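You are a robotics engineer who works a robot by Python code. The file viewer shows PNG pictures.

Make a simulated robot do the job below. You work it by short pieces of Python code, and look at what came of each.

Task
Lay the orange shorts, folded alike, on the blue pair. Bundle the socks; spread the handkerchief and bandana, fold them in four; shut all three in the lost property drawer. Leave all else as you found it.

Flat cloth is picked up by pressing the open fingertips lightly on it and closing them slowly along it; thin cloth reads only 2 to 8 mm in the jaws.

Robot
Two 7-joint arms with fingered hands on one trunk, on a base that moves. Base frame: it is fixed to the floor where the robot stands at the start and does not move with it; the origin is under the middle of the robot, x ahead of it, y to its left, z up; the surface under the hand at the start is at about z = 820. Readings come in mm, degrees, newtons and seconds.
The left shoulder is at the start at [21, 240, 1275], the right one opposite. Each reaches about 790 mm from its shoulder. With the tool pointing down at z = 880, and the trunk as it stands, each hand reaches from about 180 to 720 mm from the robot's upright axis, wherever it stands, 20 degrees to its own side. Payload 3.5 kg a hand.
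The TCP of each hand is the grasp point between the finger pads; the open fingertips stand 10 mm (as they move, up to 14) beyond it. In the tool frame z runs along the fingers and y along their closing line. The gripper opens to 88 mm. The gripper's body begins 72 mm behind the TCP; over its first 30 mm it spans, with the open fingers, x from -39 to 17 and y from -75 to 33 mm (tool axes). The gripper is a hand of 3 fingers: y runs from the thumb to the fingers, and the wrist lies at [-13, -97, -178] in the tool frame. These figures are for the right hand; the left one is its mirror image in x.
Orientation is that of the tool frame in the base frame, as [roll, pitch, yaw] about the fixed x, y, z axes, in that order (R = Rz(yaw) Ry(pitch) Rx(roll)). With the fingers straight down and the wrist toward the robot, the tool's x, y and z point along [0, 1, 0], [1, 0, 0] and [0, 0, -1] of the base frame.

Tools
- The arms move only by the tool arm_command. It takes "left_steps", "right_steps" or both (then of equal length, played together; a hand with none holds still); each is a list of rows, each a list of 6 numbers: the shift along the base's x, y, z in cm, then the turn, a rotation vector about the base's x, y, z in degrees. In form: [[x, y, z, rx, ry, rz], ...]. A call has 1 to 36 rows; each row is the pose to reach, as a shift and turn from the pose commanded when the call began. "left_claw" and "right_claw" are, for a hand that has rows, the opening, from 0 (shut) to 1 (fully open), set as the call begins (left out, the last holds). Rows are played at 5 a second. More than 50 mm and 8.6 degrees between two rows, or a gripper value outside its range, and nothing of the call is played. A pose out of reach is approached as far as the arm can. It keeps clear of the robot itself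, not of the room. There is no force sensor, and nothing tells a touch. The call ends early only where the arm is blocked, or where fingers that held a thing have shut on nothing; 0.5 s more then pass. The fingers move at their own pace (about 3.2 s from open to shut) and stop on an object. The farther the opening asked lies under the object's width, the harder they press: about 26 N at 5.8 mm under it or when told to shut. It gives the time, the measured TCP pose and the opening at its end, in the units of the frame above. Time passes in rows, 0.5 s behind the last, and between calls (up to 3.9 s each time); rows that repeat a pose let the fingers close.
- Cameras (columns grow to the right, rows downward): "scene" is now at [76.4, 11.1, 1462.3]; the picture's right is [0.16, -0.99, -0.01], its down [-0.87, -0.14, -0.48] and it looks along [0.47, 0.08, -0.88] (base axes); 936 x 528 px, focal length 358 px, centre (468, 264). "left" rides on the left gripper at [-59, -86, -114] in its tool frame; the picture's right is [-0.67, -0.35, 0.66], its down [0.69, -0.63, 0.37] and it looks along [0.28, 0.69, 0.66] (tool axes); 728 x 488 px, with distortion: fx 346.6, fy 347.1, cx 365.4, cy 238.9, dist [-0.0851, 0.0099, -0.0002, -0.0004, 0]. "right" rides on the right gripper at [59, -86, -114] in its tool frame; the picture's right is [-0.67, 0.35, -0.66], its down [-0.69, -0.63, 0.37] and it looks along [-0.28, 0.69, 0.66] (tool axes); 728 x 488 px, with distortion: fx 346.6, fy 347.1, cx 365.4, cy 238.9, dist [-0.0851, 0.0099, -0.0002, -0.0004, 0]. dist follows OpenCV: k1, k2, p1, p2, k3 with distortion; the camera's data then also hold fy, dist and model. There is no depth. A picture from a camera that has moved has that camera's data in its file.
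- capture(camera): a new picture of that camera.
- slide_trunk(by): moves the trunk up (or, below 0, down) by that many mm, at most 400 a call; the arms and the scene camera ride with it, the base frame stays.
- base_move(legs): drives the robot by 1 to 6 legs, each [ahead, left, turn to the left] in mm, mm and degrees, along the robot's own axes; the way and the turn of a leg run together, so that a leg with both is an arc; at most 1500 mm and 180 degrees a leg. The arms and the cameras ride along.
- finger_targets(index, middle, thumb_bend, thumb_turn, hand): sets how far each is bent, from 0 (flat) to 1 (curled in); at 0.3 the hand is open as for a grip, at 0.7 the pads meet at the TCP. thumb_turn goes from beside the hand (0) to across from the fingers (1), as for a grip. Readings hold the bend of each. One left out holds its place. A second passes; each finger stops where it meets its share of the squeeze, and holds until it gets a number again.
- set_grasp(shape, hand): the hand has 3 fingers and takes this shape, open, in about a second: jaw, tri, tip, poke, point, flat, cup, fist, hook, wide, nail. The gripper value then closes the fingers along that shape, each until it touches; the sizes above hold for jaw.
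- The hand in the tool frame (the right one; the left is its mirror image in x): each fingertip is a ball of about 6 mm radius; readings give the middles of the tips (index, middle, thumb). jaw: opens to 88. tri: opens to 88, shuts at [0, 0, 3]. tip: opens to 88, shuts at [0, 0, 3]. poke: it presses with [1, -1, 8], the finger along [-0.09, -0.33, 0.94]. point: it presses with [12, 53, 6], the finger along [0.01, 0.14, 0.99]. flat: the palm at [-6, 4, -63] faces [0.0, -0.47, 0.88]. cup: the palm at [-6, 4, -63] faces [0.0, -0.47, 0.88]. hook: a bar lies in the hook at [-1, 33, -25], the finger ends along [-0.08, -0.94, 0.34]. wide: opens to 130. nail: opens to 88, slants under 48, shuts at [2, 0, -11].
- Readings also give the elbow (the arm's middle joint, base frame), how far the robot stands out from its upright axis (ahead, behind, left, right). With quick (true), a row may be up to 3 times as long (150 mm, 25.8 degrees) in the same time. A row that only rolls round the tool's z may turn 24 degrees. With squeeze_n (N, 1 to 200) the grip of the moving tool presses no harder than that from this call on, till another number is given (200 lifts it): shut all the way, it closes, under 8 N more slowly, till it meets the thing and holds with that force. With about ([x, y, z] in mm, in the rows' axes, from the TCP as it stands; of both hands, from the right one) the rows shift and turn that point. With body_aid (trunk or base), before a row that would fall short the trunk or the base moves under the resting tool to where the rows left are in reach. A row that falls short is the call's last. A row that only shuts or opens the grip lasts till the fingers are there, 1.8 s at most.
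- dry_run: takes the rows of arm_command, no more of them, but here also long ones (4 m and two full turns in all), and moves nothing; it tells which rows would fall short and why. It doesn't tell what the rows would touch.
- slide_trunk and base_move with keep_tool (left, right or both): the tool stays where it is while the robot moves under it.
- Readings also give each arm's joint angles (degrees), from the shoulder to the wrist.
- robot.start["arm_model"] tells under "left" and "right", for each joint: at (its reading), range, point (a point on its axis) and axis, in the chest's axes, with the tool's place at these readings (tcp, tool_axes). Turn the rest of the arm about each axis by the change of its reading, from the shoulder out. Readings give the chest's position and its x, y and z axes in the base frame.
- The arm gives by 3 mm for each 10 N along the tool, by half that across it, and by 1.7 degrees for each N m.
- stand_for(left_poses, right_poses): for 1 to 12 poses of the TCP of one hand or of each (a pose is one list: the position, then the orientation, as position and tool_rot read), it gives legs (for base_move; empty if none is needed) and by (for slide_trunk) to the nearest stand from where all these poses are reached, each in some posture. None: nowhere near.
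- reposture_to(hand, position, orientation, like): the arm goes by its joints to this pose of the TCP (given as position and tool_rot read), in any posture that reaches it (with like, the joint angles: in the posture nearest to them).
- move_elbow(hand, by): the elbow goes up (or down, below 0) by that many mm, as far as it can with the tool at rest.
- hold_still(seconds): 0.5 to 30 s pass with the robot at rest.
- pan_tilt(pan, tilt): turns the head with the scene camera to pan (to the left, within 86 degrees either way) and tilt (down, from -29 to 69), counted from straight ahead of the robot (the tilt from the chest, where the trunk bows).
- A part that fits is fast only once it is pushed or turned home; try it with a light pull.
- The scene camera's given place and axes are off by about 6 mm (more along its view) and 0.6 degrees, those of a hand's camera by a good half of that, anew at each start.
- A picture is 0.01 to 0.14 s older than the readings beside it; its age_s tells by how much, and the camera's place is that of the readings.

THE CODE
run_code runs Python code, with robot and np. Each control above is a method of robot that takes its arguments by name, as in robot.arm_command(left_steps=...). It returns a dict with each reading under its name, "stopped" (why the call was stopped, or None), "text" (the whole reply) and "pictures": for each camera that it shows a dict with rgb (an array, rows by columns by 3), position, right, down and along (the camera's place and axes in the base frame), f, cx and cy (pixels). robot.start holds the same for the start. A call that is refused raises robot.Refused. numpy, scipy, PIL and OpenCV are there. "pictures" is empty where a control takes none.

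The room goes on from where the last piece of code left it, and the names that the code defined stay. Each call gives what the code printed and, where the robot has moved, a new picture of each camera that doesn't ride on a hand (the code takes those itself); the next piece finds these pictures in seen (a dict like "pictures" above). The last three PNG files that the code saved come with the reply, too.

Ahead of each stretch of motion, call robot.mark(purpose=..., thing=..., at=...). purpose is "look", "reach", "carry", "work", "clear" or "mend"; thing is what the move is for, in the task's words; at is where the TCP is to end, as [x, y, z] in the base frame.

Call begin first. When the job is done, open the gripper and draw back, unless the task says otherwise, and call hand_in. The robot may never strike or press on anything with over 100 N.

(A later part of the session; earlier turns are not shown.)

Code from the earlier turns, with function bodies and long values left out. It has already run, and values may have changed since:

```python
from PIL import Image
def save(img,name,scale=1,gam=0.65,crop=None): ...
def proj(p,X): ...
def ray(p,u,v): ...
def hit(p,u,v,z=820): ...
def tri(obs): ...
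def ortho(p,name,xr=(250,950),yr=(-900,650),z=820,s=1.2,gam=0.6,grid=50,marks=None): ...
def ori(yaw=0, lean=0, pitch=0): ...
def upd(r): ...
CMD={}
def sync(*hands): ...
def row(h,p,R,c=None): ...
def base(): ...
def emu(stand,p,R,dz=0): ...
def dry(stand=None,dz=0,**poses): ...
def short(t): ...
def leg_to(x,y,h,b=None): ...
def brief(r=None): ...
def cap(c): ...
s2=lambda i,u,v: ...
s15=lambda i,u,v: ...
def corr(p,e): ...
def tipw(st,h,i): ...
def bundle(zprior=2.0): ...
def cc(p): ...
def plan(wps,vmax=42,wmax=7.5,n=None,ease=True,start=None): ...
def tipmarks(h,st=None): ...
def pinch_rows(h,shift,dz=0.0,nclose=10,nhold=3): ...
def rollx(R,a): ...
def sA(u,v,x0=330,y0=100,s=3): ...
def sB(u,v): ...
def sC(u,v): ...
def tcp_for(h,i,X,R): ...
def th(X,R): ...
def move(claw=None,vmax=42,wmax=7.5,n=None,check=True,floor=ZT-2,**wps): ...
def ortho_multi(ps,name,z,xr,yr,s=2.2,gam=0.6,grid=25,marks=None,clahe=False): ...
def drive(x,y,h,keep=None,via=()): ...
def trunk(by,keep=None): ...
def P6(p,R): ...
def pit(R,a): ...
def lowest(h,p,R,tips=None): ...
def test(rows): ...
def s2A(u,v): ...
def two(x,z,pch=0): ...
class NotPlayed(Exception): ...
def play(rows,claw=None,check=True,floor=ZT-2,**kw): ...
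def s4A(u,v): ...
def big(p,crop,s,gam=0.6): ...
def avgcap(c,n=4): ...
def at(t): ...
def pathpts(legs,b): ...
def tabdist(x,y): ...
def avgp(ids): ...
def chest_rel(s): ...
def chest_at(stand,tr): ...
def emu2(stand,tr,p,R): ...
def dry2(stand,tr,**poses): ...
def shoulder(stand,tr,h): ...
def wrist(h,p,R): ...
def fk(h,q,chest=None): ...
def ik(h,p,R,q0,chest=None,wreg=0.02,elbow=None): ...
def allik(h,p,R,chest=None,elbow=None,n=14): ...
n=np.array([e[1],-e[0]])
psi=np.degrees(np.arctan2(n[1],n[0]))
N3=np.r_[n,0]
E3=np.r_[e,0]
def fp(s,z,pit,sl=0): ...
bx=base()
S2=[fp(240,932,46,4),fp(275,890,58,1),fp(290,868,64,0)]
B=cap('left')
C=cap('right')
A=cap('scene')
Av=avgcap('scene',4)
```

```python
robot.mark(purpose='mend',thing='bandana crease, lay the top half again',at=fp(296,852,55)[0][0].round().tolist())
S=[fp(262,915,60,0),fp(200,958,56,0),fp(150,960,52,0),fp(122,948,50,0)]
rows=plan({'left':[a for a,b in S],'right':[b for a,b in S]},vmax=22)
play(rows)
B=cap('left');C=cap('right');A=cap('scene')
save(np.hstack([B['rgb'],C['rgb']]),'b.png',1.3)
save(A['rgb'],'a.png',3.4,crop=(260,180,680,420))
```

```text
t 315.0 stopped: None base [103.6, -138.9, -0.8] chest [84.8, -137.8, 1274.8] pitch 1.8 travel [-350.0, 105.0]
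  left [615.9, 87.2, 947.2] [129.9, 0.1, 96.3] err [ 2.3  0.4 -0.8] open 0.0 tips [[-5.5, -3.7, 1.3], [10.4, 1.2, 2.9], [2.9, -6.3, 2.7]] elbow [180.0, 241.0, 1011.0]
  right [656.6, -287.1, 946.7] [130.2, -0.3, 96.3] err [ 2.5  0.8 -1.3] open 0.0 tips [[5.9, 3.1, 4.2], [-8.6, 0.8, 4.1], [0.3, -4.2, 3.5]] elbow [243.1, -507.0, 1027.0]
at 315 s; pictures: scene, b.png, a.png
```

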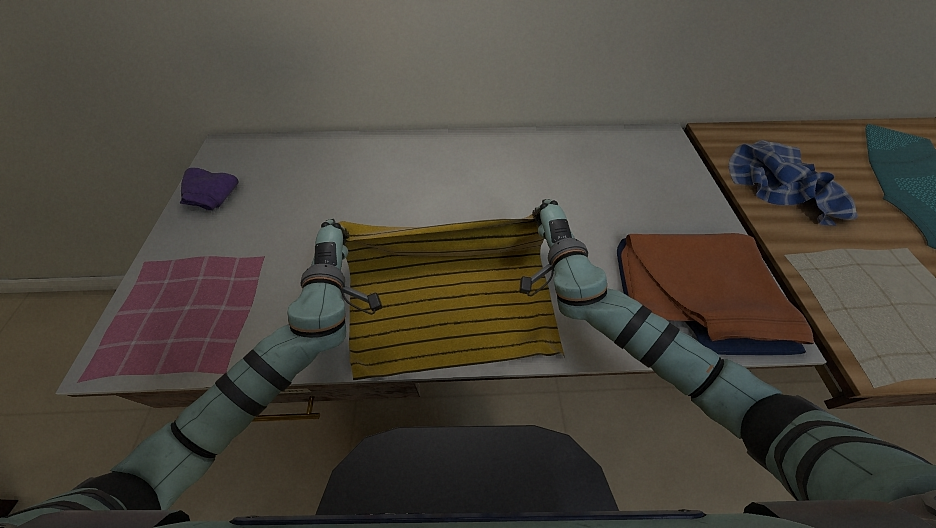

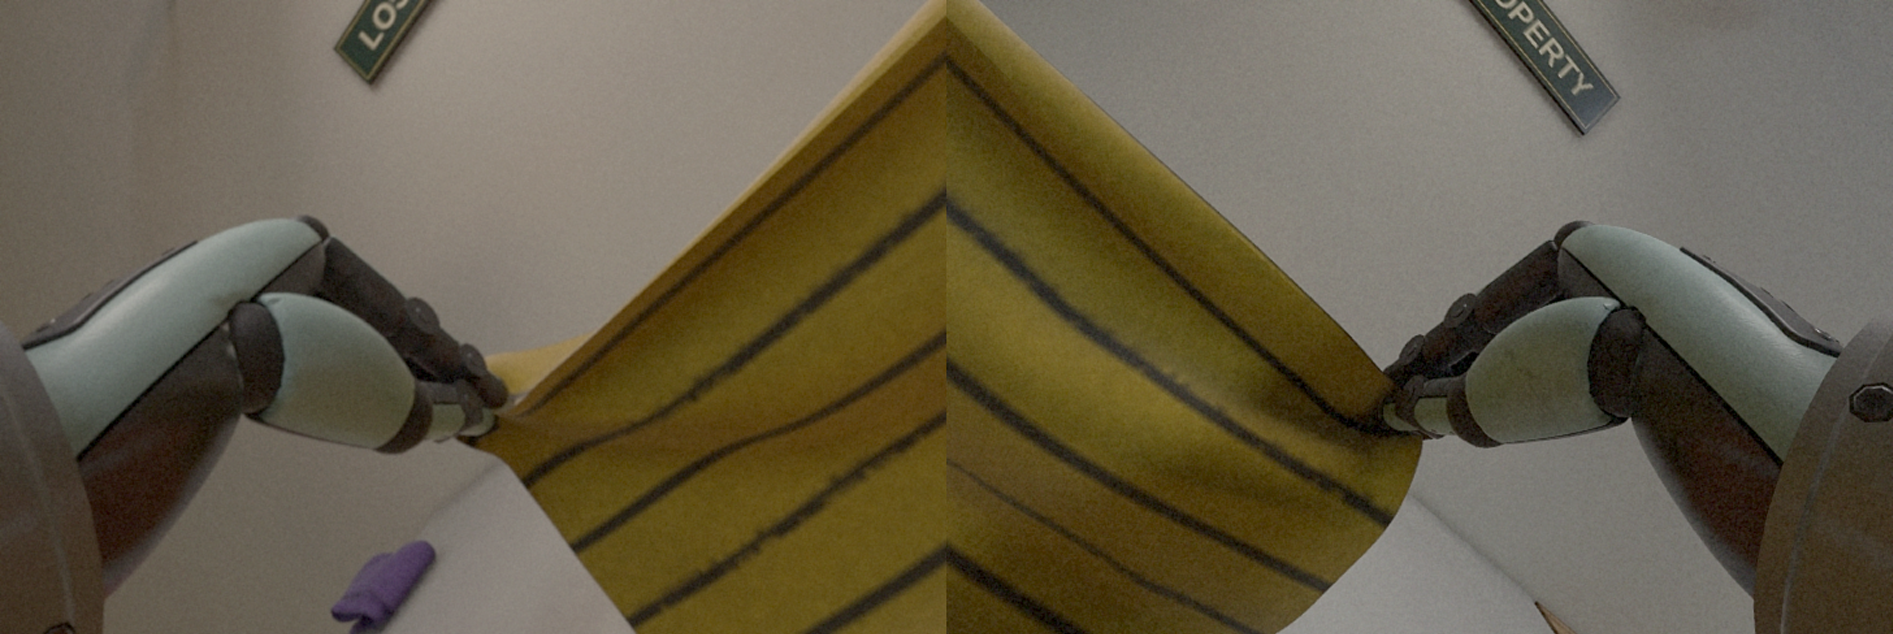

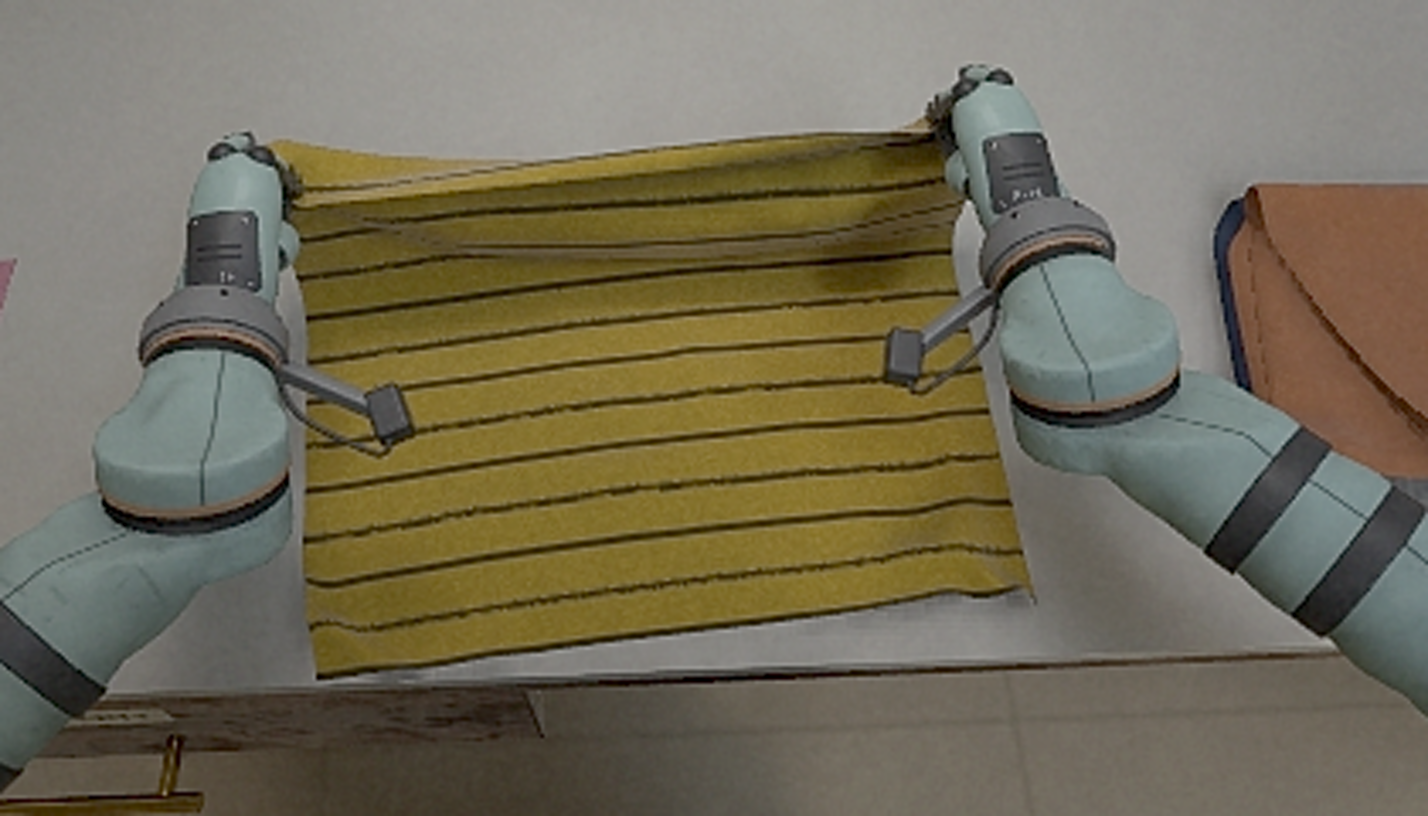

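```python
S=[fp(168,946,50,1),fp(208,918,52,1),fp(244,887,54,1),fp(274,863,55,0),fp(288,853,55,0)]
rows=plan({'left':[a for a,b in S],'right':[b for a,b in S]},vmax=18)
play(rows)
B=cap('left');C=cap('right');Av=avgcap('scene',3)
save(np.hstack([B['rgb'],C['rgb']]),'b.png',1.3)
ortho_multi([Av],'c.png',826,(360,660),(-370,150),s=3,gam=0.55)
```

```text
t 318.6 stopped: None base [103.5, -138.9, -0.8] chest [82.9, -137.9, 1275.4] pitch 1.7 travel [-350.0, 105.0]
  left [451.1, 69.5, 852.3] [125.5, 0.2, 96.2] err [ 2.5  0.5 -0.7] open 0.0 tips [[-5.5, -3.7, 1.3], [10.4, 1.2, 2.9], [2.9, -6.3, 2.7]] elbow [61.0, 232.0, 1010.0]
  right [491.9, -305.2, 851.7] [125.0, -0.1, 96.4] err [ 2.9  0.5 -1.3] open 0.0 tips [[6.3, 1.4, 2.6], [-8.6, 0.8, 4.1], [-0.8, -6.1, 3.3]] elbow [113.0, -520.0, 1008.0]
at 319 s; pictures: scene, b.png, c.png
```

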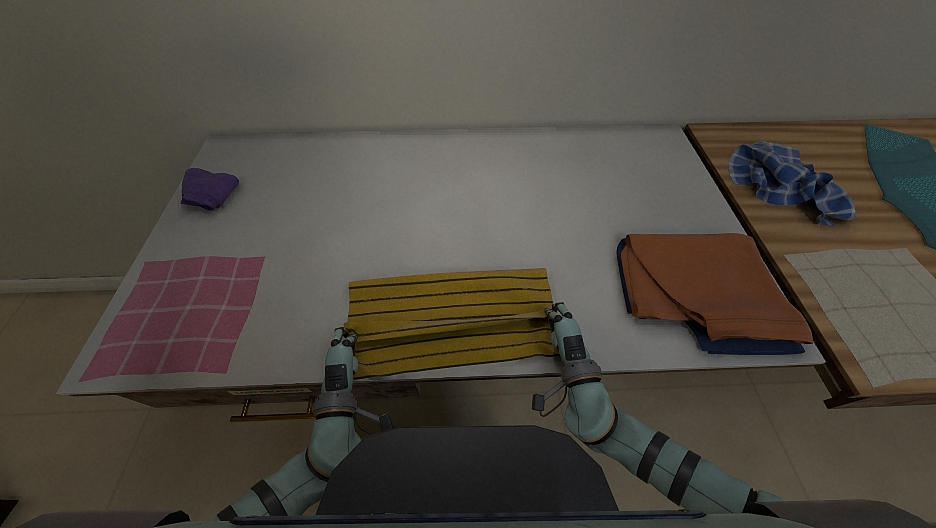

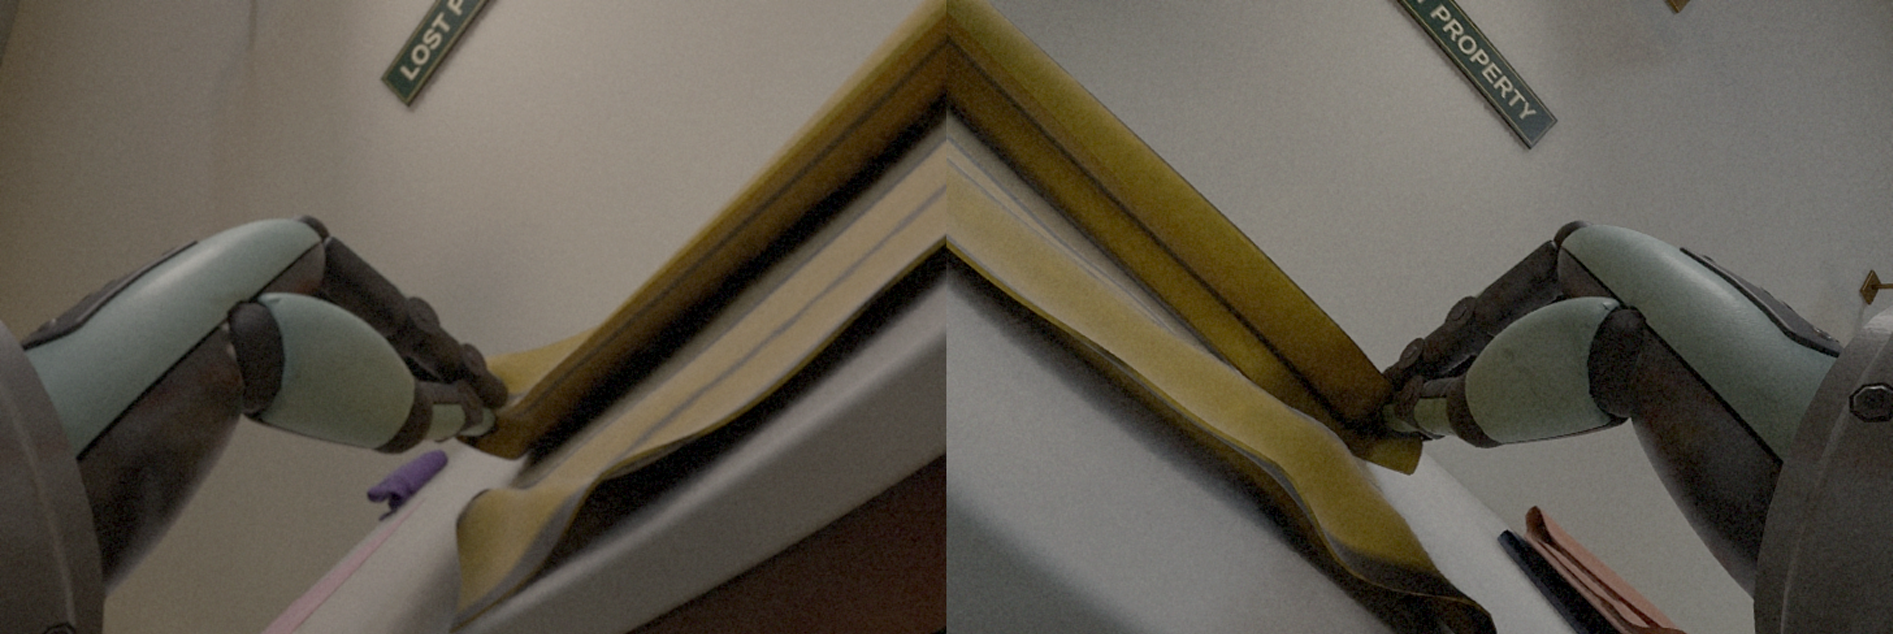

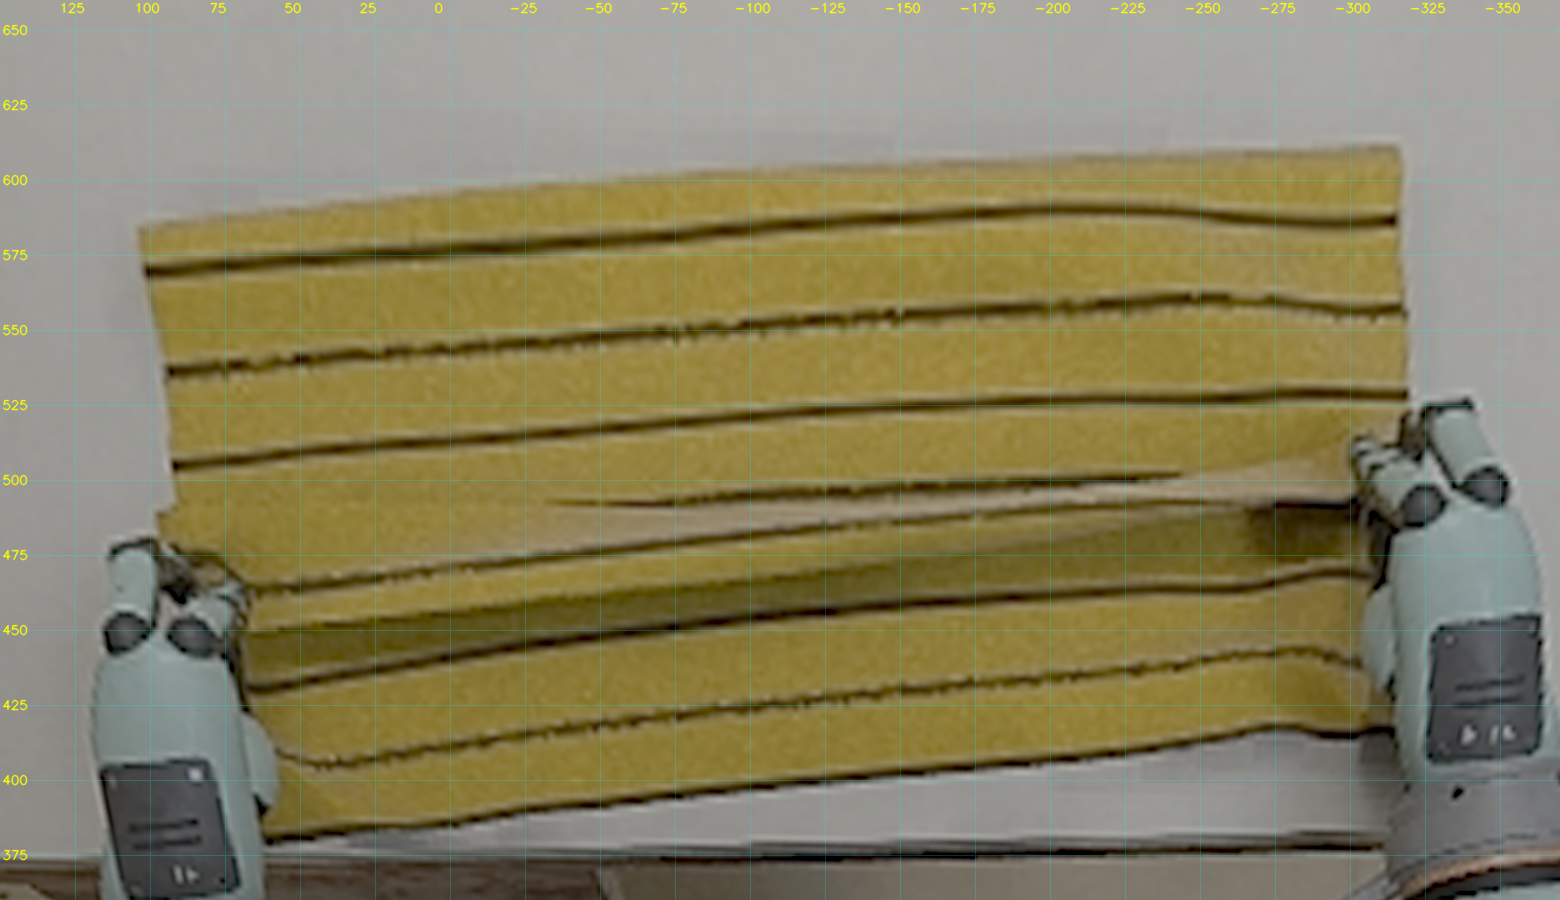

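```python
robot.mark(purpose='clear',thing='bandana',at=[400,110,920])
(a0,Rq),(b0,_)=CMD['left'],CMD['right']
k=[0.1,0.25,0.45,0.7,1.0]
rows={'left':[(a0+(-N3*8+[0,0,4])*t,Rq) for t in k],'right':[(b0+(-N3*8+[0,0,4])*t,Rq) for t in k]}
a1,b1=rows['left'][-1][0],rows['right'][-1][0]
r2=plan({'left':[(a1-N3*18+E3*32+[0,0,6],Rq),(a1-N3*30+E3*55+[0,0,60],ori(psi,0,35))],'right':[(b1-N3*18-E3*32+[0,0,6],Rq),(b1-N3*30-E3*55+[0,0,60],ori(psi,0,35))]},vmax=25,start={'left':(a1,Rq),'right':(b1,Rq)})
rows={h:rows[h]+r2[h] for h in rows}
play(rows,claw={'left':0.4,'right':0.4})
B=cap('left');C=cap('right');Av=avgcap('scene',3)
save(np.hstack([B['rgb'],C['rgb']]),'b.png',1.3)
ortho_multi([Av],'c.png',826,(360,660),(-370,150),s=3,gam=0.55)
```

```text
t 322.5 stopped: None base [103.6, -138.9, -0.8] chest [83.0, -138.0, 1275.0] pitch 1.8 travel [-350.0, 105.0]
  left [407.1, 120.4, 916.8] [145.3, -0.2, 96.3] err [ 2.2  0.8 -0.2] open 35.8 tips [[-4.8, 25.1, 3.1], [9.5, 24.4, 3.2], [0.4, -25.0, 3.1]] elbow [18.0, 301.0, 1072.0]
  right [459.9, -364.3, 916.7] [145.0, -0.2, 96.1] err [ 2.8  0.1 -0.3] open 35.4 tips [[5.1, 23.1, 4.7], [-9.1, 23.9, 3.5], [0.1, -24.7, 1.9]] elbow [96.0, -606.0, 1077.0]
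at 322 s; pictures: scene, b.png, c.png
```

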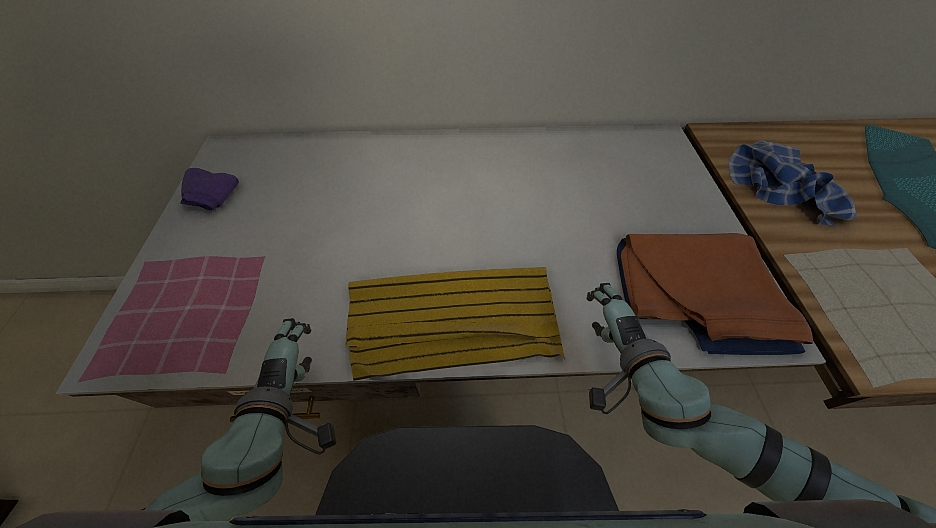

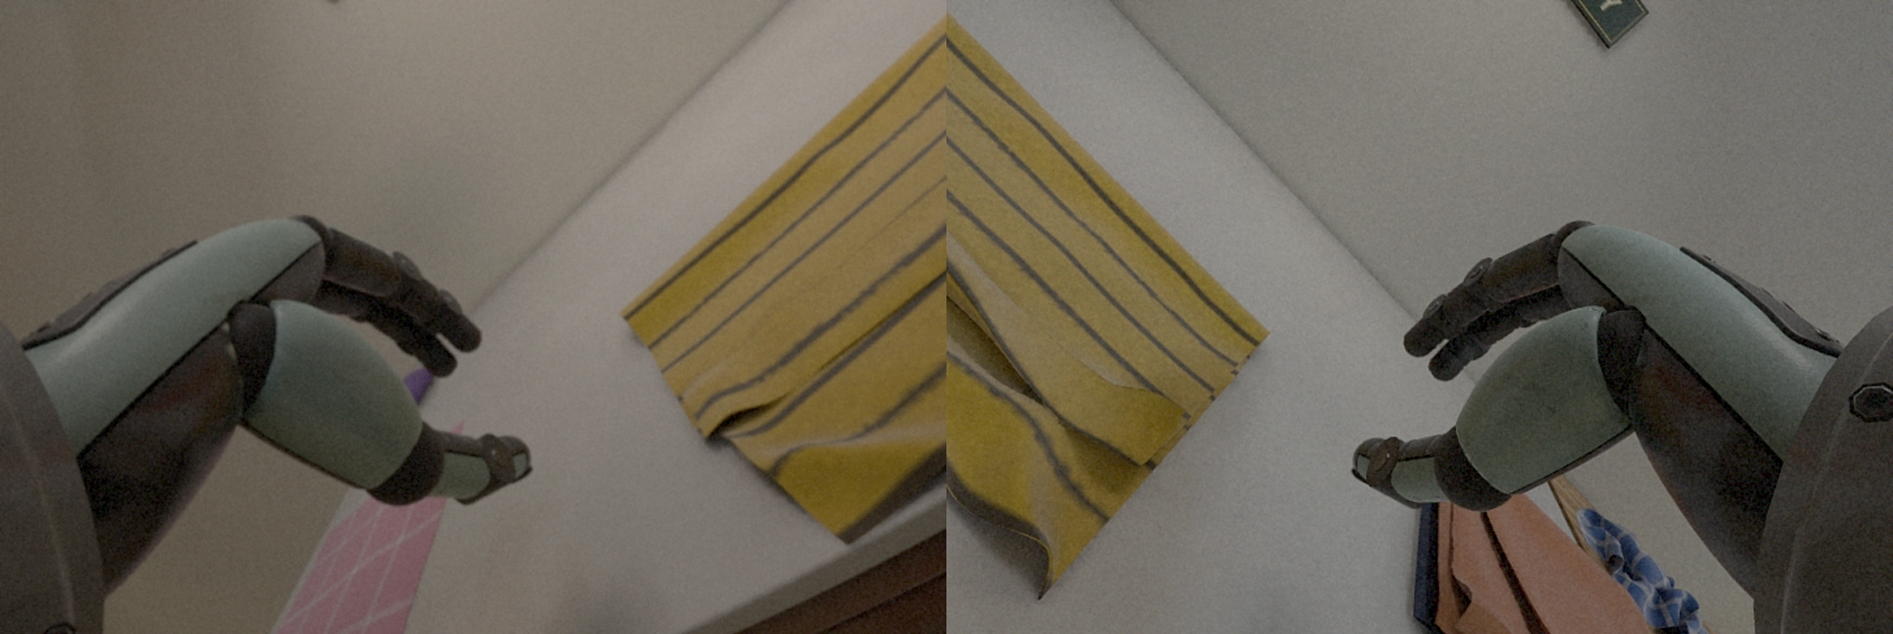

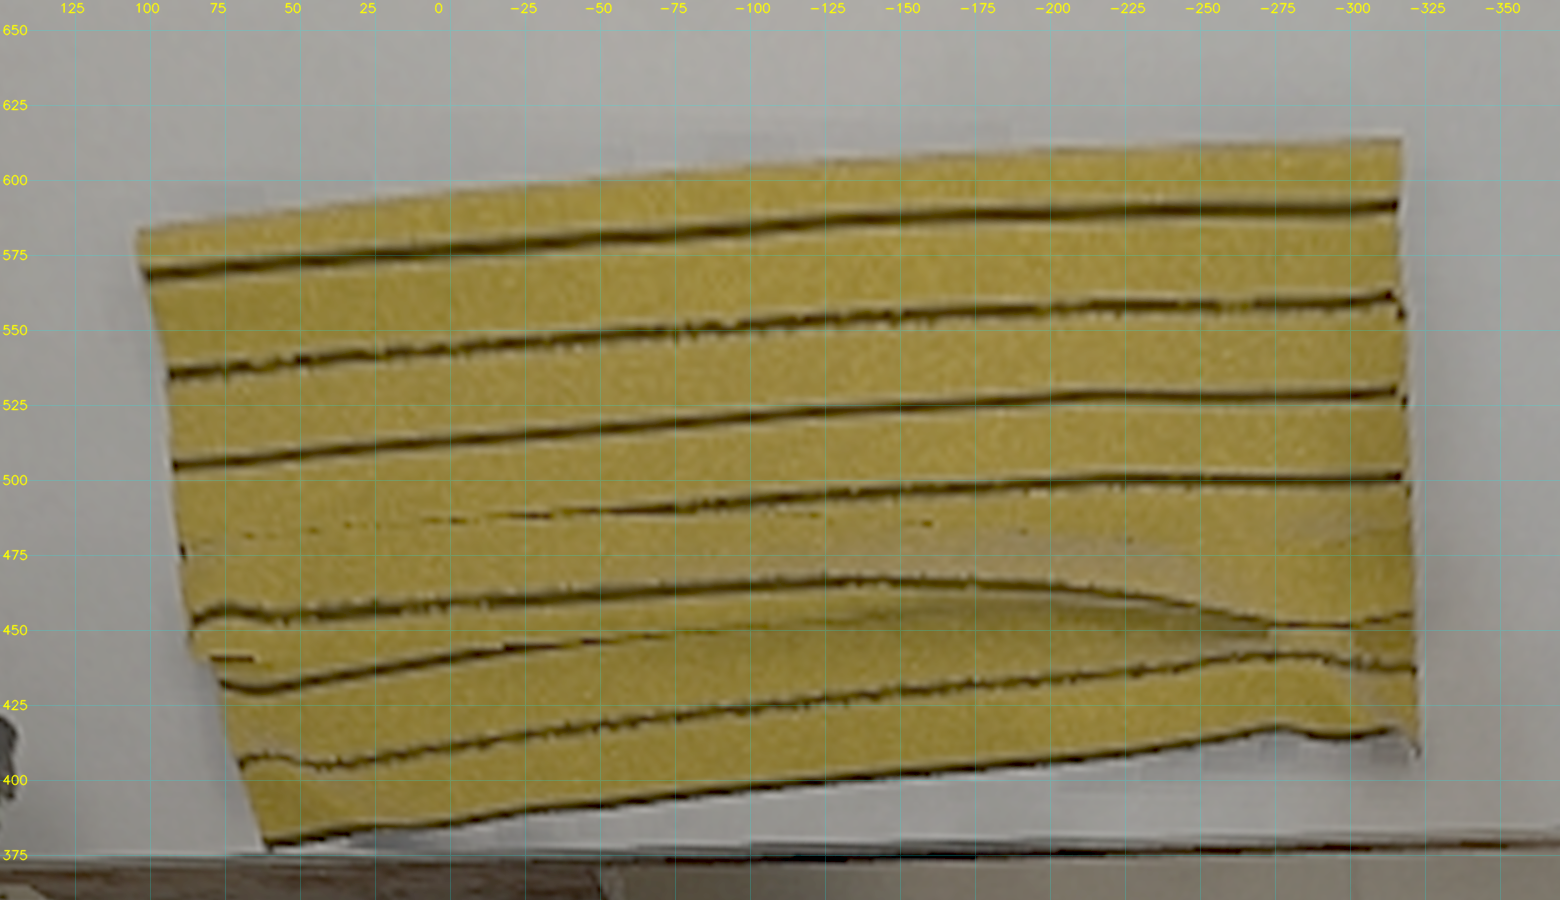

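```python
Ra=ori(8); Rb=ori(2)
pa=np.array([567.5,82,829.]); pb=np.array([595.5,-298,829.])
robot.mark(purpose='mend',thing='bandana, turned-back strip: take it by the crease',at=pa.tolist())
rows=plan({'left':[(np.array([520,95,895.]),ori(7,0,12)),(pa+[-3,0,24],Ra)],'right':[(np.array([555,-318,895.]),ori(4,0,12)),(pb+[-3,0,24],Rb)]},vmax=32)
play(rows,claw={'left':0.47,'right':0.47})
B=cap('left');C=cap('right')
def two(B,C,ca,cb,z=824,half=70,s=5,name='c.png',marks=None):
    mk=marks if marks is not None else [np.r_[t[:2],z] for t in tipmarks('left')+tipmarks('right')]
    ims=[]
    for p,c in ((B,ca),(C,cb)):
        cx,cy=int(c[0]),int(c[1]); ortho_multi([p],'/tmp/l.bmp',z,(cx-half,cx+half),(cy-half,cy+half),s=s,gam=0.55,marks=mk); ims.append(np.array(Image.open('/tmp/l.bmp')))
    Image.fromarray(np.hstack(ims)).save(name)
two(B,C,pa,pb,826)
save(np.hstack([B['rgb'],C['rgb']]),'b.png',1.3)
```

```text
t 324.5 stopped: None base [103.5, -138.9, -0.8] chest [85.0, -137.8, 1275.1] pitch 1.8 travel [-350.0, 105.0]
  left [567.0, 82.8, 852.3] [180.0, -0.2, 97.8] err [ 2.5  0.8 -0.7] open 40.7 tips [[-4.9, 26.2, 3.2], [9.0, 27.2, 2.8], [-1.0, -27.3, 2.8]] elbow [232.0, 245.0, 1029.0]
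  right [595.8, -297.3, 851.6] [179.9, 0.0, 91.9] err [ 3.3  0.7 -1.4] open 40.5 tips [[5.6, 25.5, 4.6], [-8.8, 27.2, 3.8], [-0.4, -27.9, 2.3]] elbow [294.0, -514.0, 1061.0]
at 324 s; pictures: scene, c.png, b.png
```

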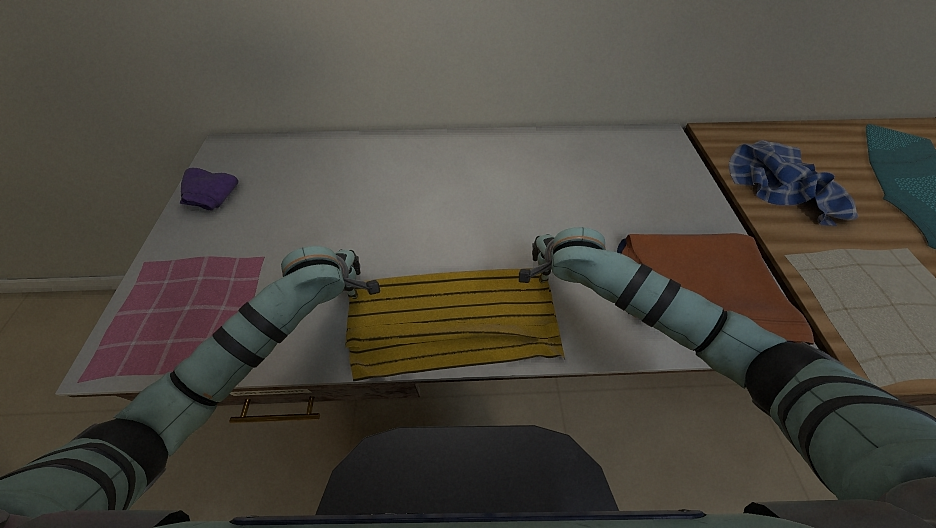

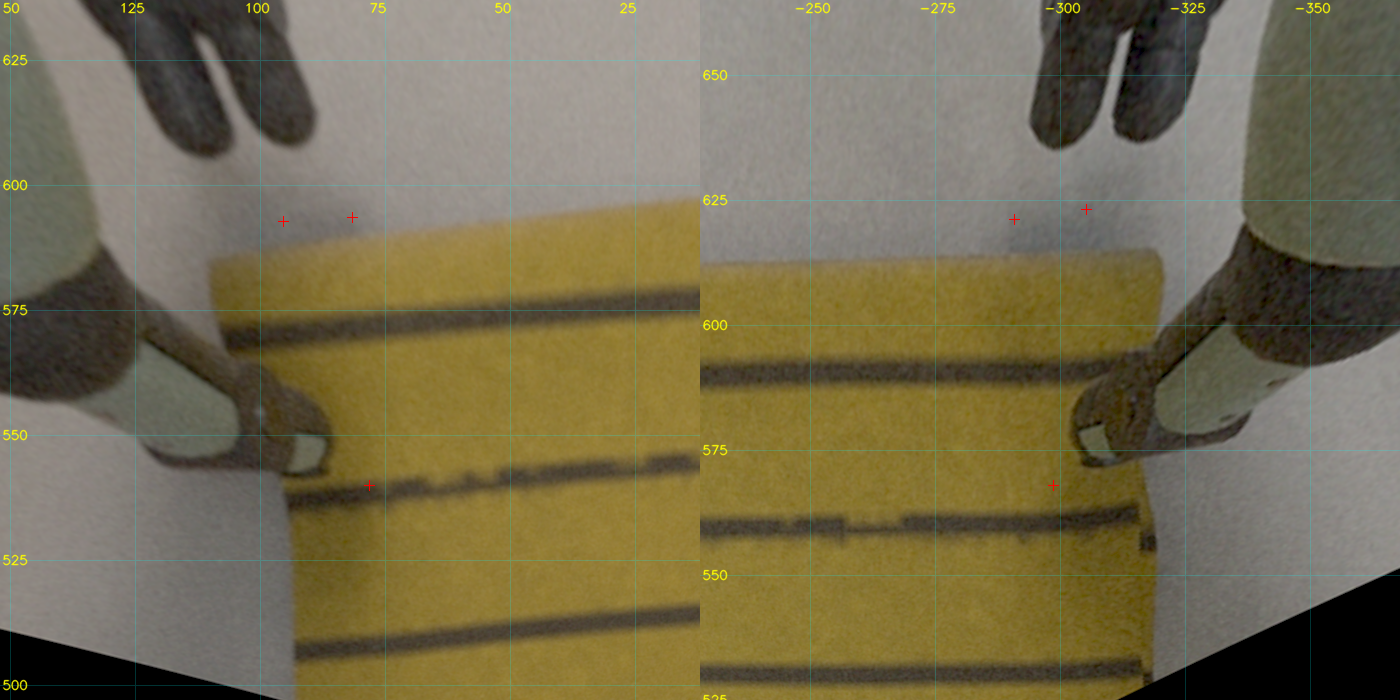

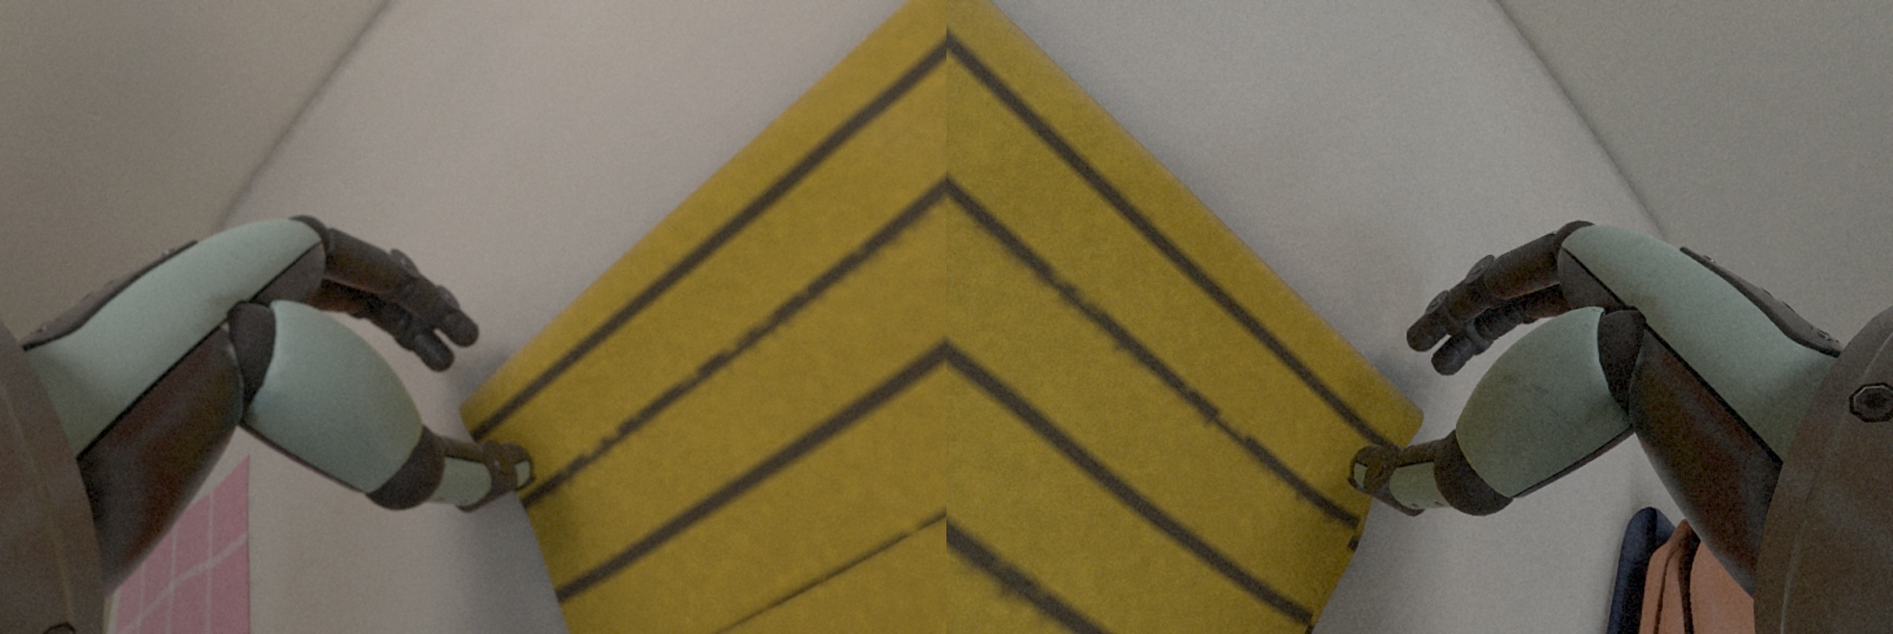

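```python
pa=np.array([568.5,79.5,829.2]); pb=np.array([595.5,-297.5,829.6])
move(left=[(pa,Ra)],right=[(pb,Rb)],vmax=11,floor=815)
print(np.round(tipmarks('left')+tipmarks('right'),1))
play({'left':pinch_rows('left',-12,0,8,3),'right':pinch_rows('right',-12,0,8,3)},claw={'left':0,'right':0},floor=815)
B=cap('left');C=cap('right')
save(np.hstack([B['rgb'],C['rgb']]),'b.png',1.3)
```

```text
t 325.6 stopped: None base [103.6, -138.9, -0.8] chest [83.4, -137.8, 1275.2] pitch 1.8 travel [-350.0, 105.0]
  left [571.6, 80.2, 830.6] [180.0, -0.2, 97.8] err [3.1 0.7 1.4] open 41.2 tips [[-4.9, 26.2, 3.2], [9.0, 27.2, 2.8], [0.7, -27.2, 2.1]] elbow [235.0, 238.0, 1027.0]
  right [598.6, -297.5, 830.4] [179.9, 0.0, 91.9] err [3.1 0.  0.8] open 40.5 tips [[5.6, 25.5, 4.6], [-8.8, 27.2, 3.8], [-0.4, -27.9, 2.3]] elbow [294.0, -506.0, 1057.0]
[[ 598.2   78.9  827.4]
 [ 597.3   92.8  827.8]
 [ 544.6   77.2  828.5]
 [ 623.9 -291.1  825.8]
 [ 626.1 -305.4  826.6]
 [ 570.7 -298.8  828.1]]
t 328.2 stopped: None base [103.6, -138.9, -0.8] chest [83.2, -138.1, 1274.5] pitch 1.8 travel [-350.0, 105.0]
  left [559.5, 77.9, 831.3] [179.9, -0.2, 97.9] err [2.9 0.1 2.1] open 0.0 tips [[-4.9, 4.4, 3.8], [9.3, -0.1, 4.9], [-0.7, -9.0, 2.9]] elbow [227.0, 243.0, 1025.0]
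  right [587.9, -297.1, 832.2] [179.9, -0.2, 92.0] err [4.4 0.8 2.6] open 0.0 tips [[4.6, 0.0, 3.6], [-7.5, 1.6, 3.2], [-0.6, -10.5, 2.0]] elbow [286.0, -511.0, 1054.0]
at 328 s; pictures: scene, b.png
```

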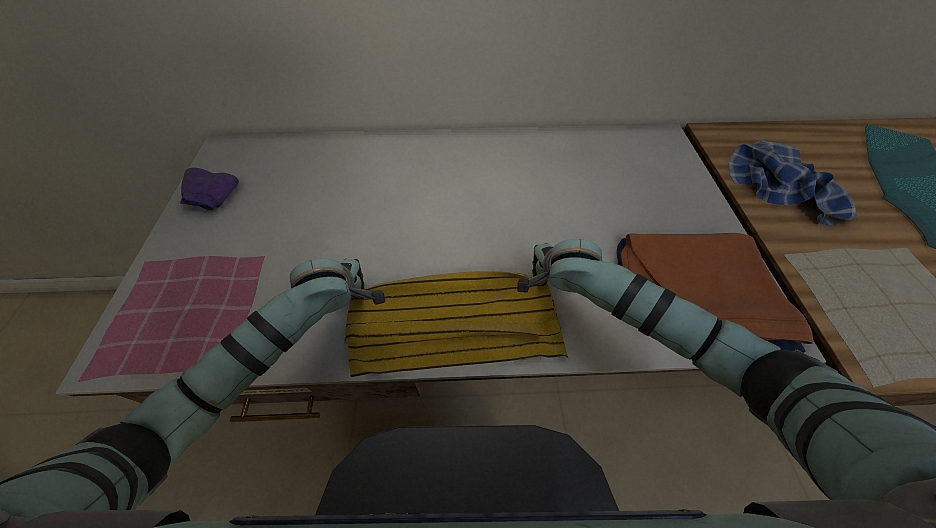

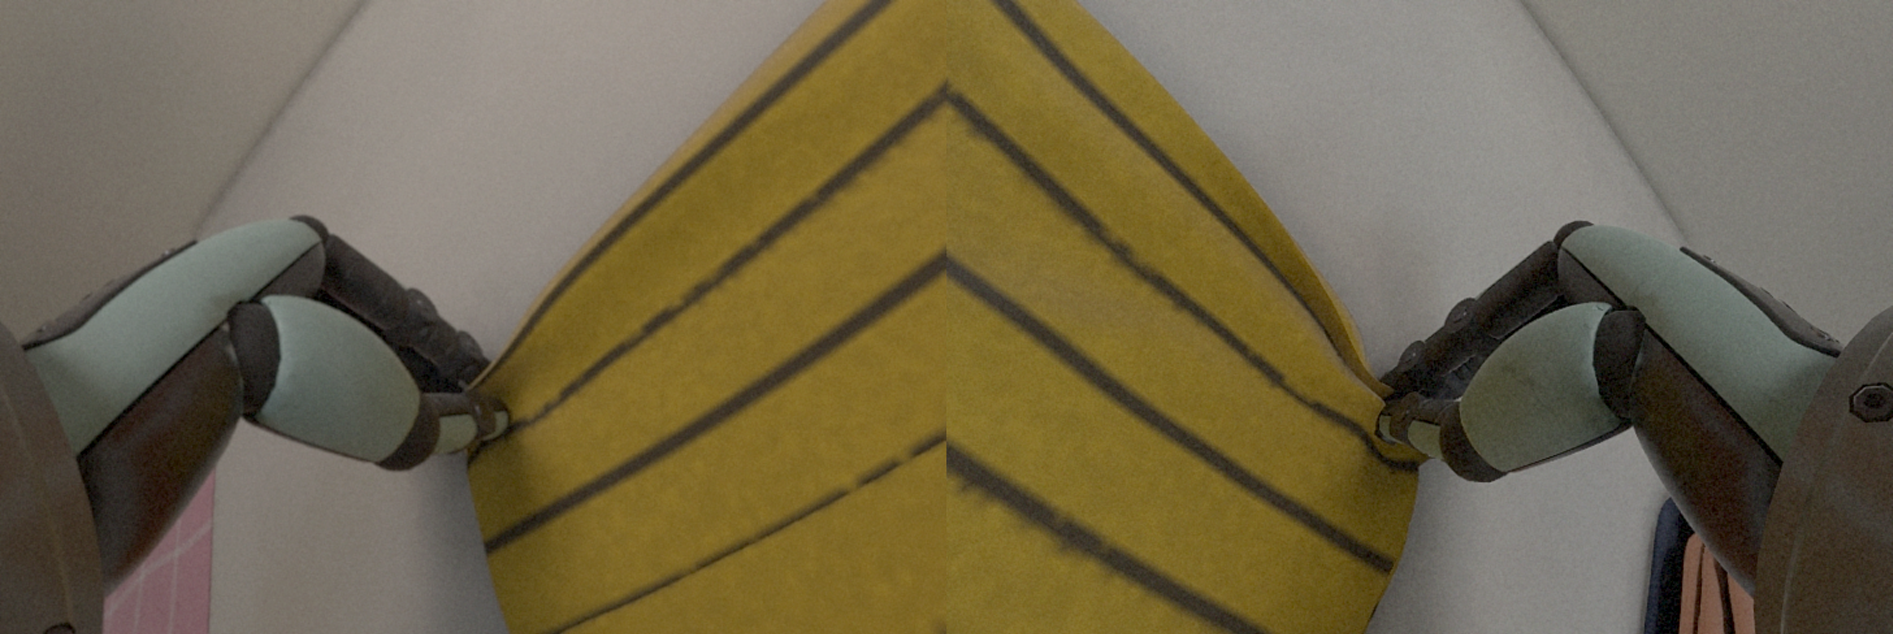

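```python
def hp(x,z,pit,yaw=0,yc=-110,half=188):
    c,s=np.cos(np.radians(yaw)),np.sin(np.radians(yaw))
    return (np.array([x-s*half,yc+c*half,z]),ori(yaw,0,pit)),(np.array([x+s*half,yc-c*half,z]),ori(yaw,0,pit))
S=[hp(555,878,0,4.2),hp(505,945,-4,3),hp(450,1000,-10,1.5),hp(425,1035,-14,0)]
rows=plan({'left':[a for a,b in S],'right':[b for a,b in S]},vmax=28)
print(dry(**rows))
play(rows,floor=815)
B=cap('left');C=cap('right');A=cap('scene')
save(np.hstack([B['rgb'],C['rgb']]),'b.png',1.3)
save(A['rgb'],'a.png',3.4,crop=(260,220,680,460))
```

```text
every row is in reach
t 331.7 stopped: None base [103.5, -138.9, -0.8] chest [84.9, -137.6, 1275.3] pitch 1.8 travel [-350.0, 105.0]
  left [427.1, 78.1, 1033.6] [-165.8, -0.2, 90.1] err [ 2.1  0.1 -1.4] open 0.0 tips [[-4.9, 4.4, 3.8], [9.1, -1.4, 2.7], [-0.7, -9.0, 2.9]] elbow [255.0, 316.0, 1102.0]
  right [427.8, -296.6, 1033.6] [-165.9, 0.0, 90.0] err [ 2.8  1.4 -1.4] open 0.0 tips [[4.6, 0.0, 3.6], [-10.2, -2.7, 2.0], [-0.5, -6.3, 1.7]] elbow [314.0, -573.0, 1136.0]
at 332 s; pictures: scene, b.png, a.png
```

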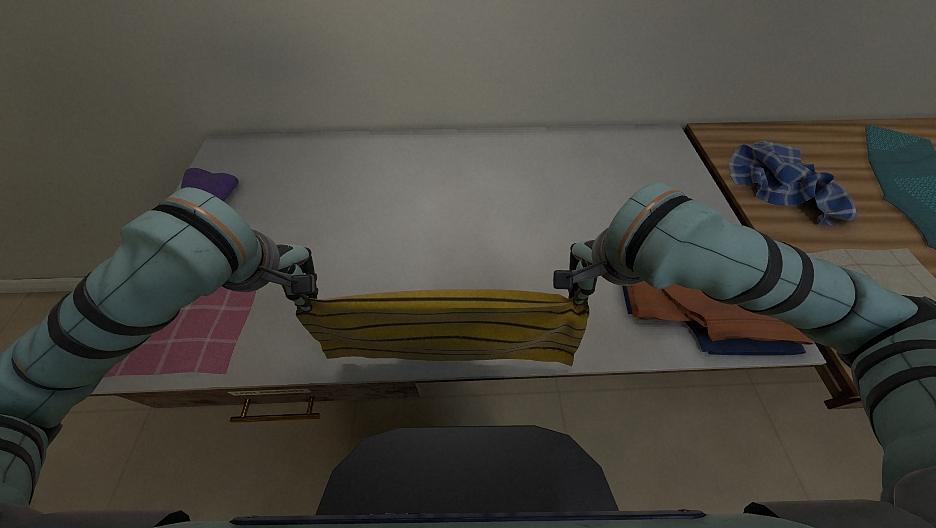

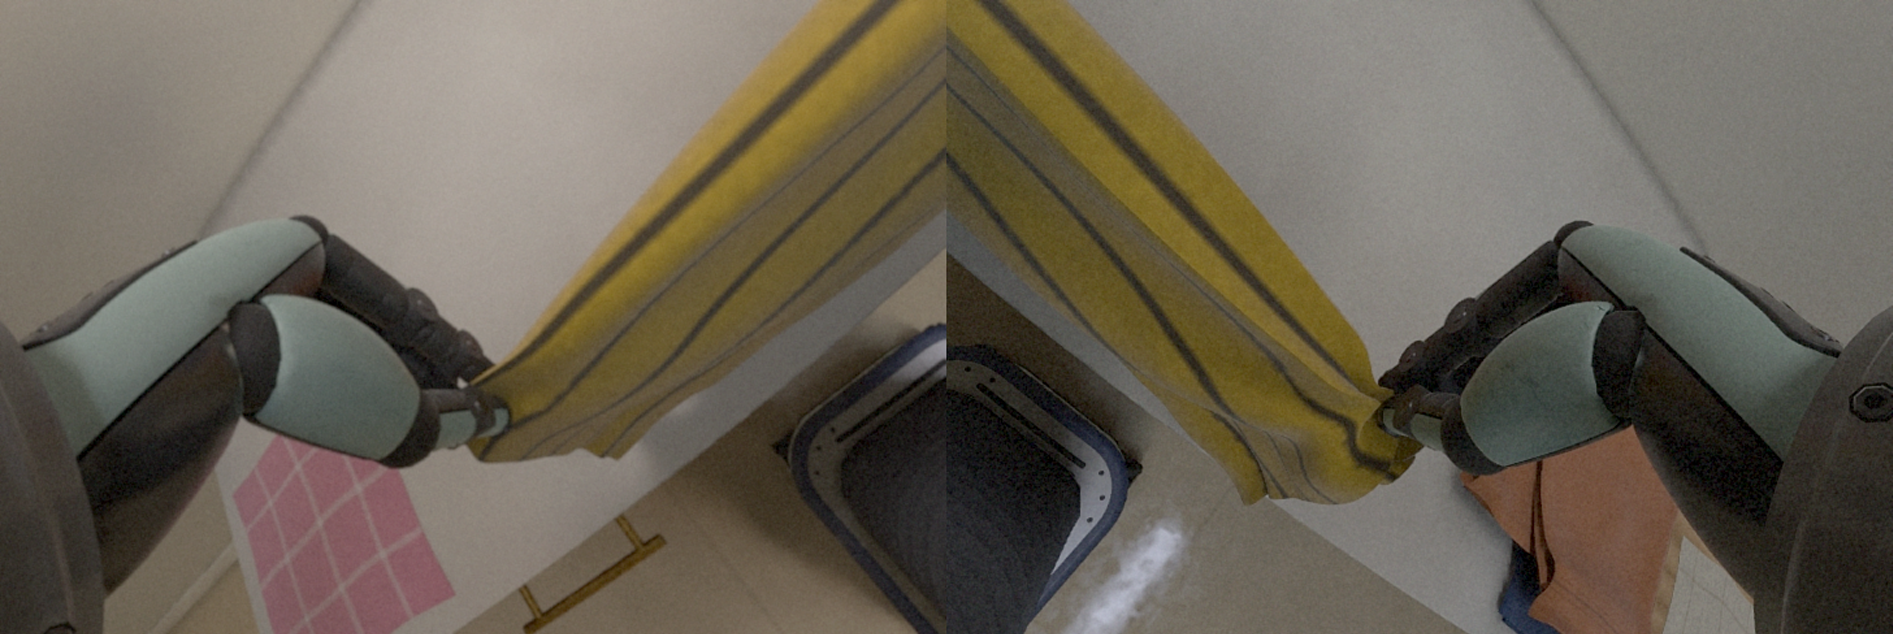

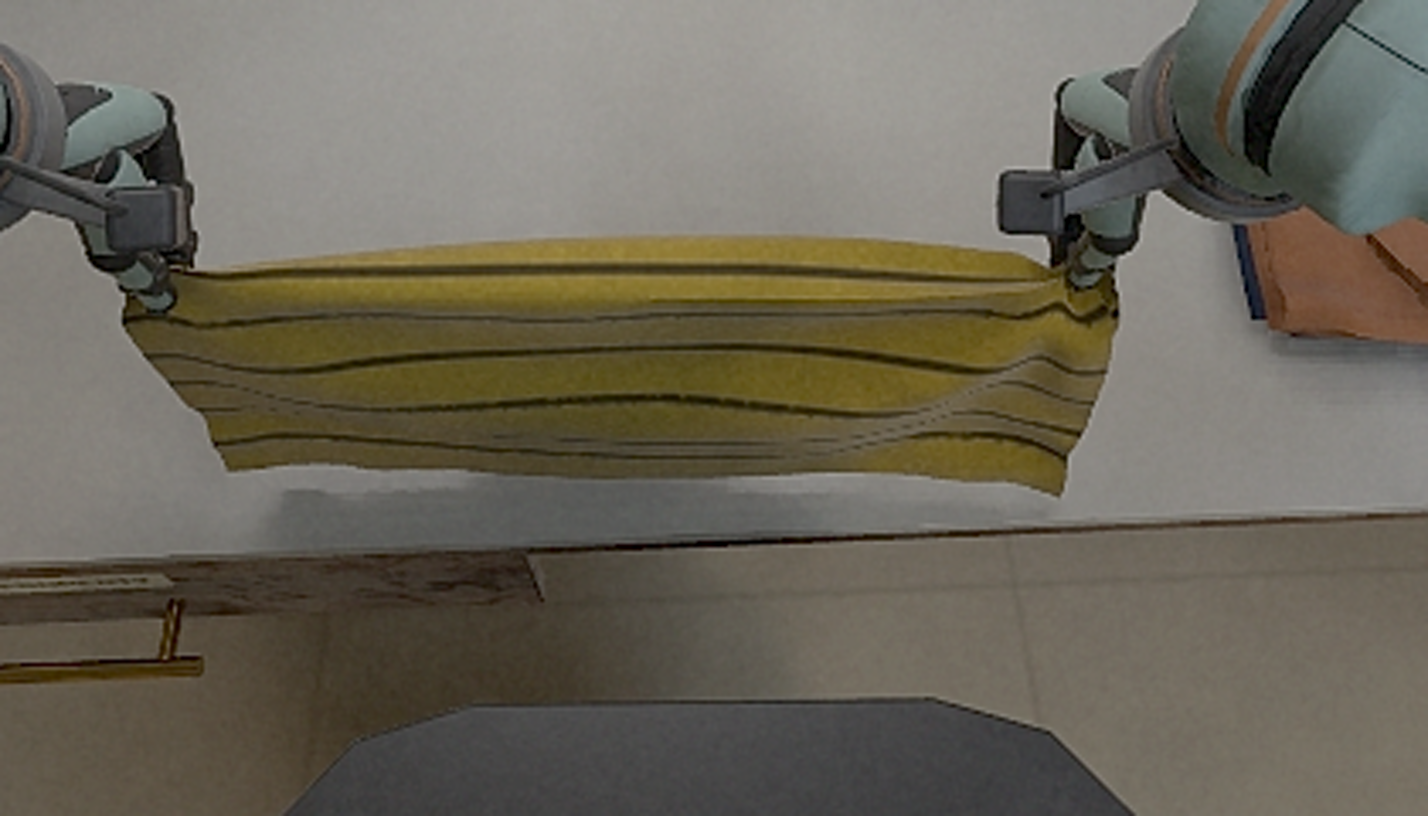

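```python
robot.mark(purpose='work',thing='lay the halved bandana flat',at=[590,78,838])
S=[hp(418,1008,-14,0),hp(440,982,-14,0),hp(510,922,-12,0),hp(568,868,-6,0),hp(590,838,0,0)]
rows=plan({'left':[a for a,b in S],'right':[b for a,b in S]},vmax=22)
print(dry(**rows))
play(rows)
B=cap('left');C=cap('right');A=cap('scene')
save(np.hstack([B['rgb'],C['rgb']]),'b.png',1.3)
ortho_multi([A],'c.png',824,(360,680),(-370,150),s=3,gam=0.55)
```

```text
every row is in reach
t 335.4 stopped: None base [103.5, -138.9, -0.8] chest [85.3, -137.7, 1275.7] pitch 1.9 travel [-350.0, 105.0]
  left [592.4, 78.0, 836.7] [-179.6, -0.3, 89.9] err [ 2.4  0.  -1.3] open 0.0 tips [[-4.9, 4.4, 3.8], [9.1, -1.4, 2.7], [-0.7, -9.0, 2.9]] elbow [244.0, 230.0, 1027.1]
  right [593.1, -296.6, 836.2] [-179.9, 0.2, 90.2] err [ 3.1  1.4 -1.8] open 0.0 tips [[4.6, 0.0, 3.6], [-10.2, -2.7, 2.0], [-0.5, -6.3, 1.7]] elbow [287.0, -504.0, 1051.0]
at 335 s; pictures: scene, b.png, c.png
```

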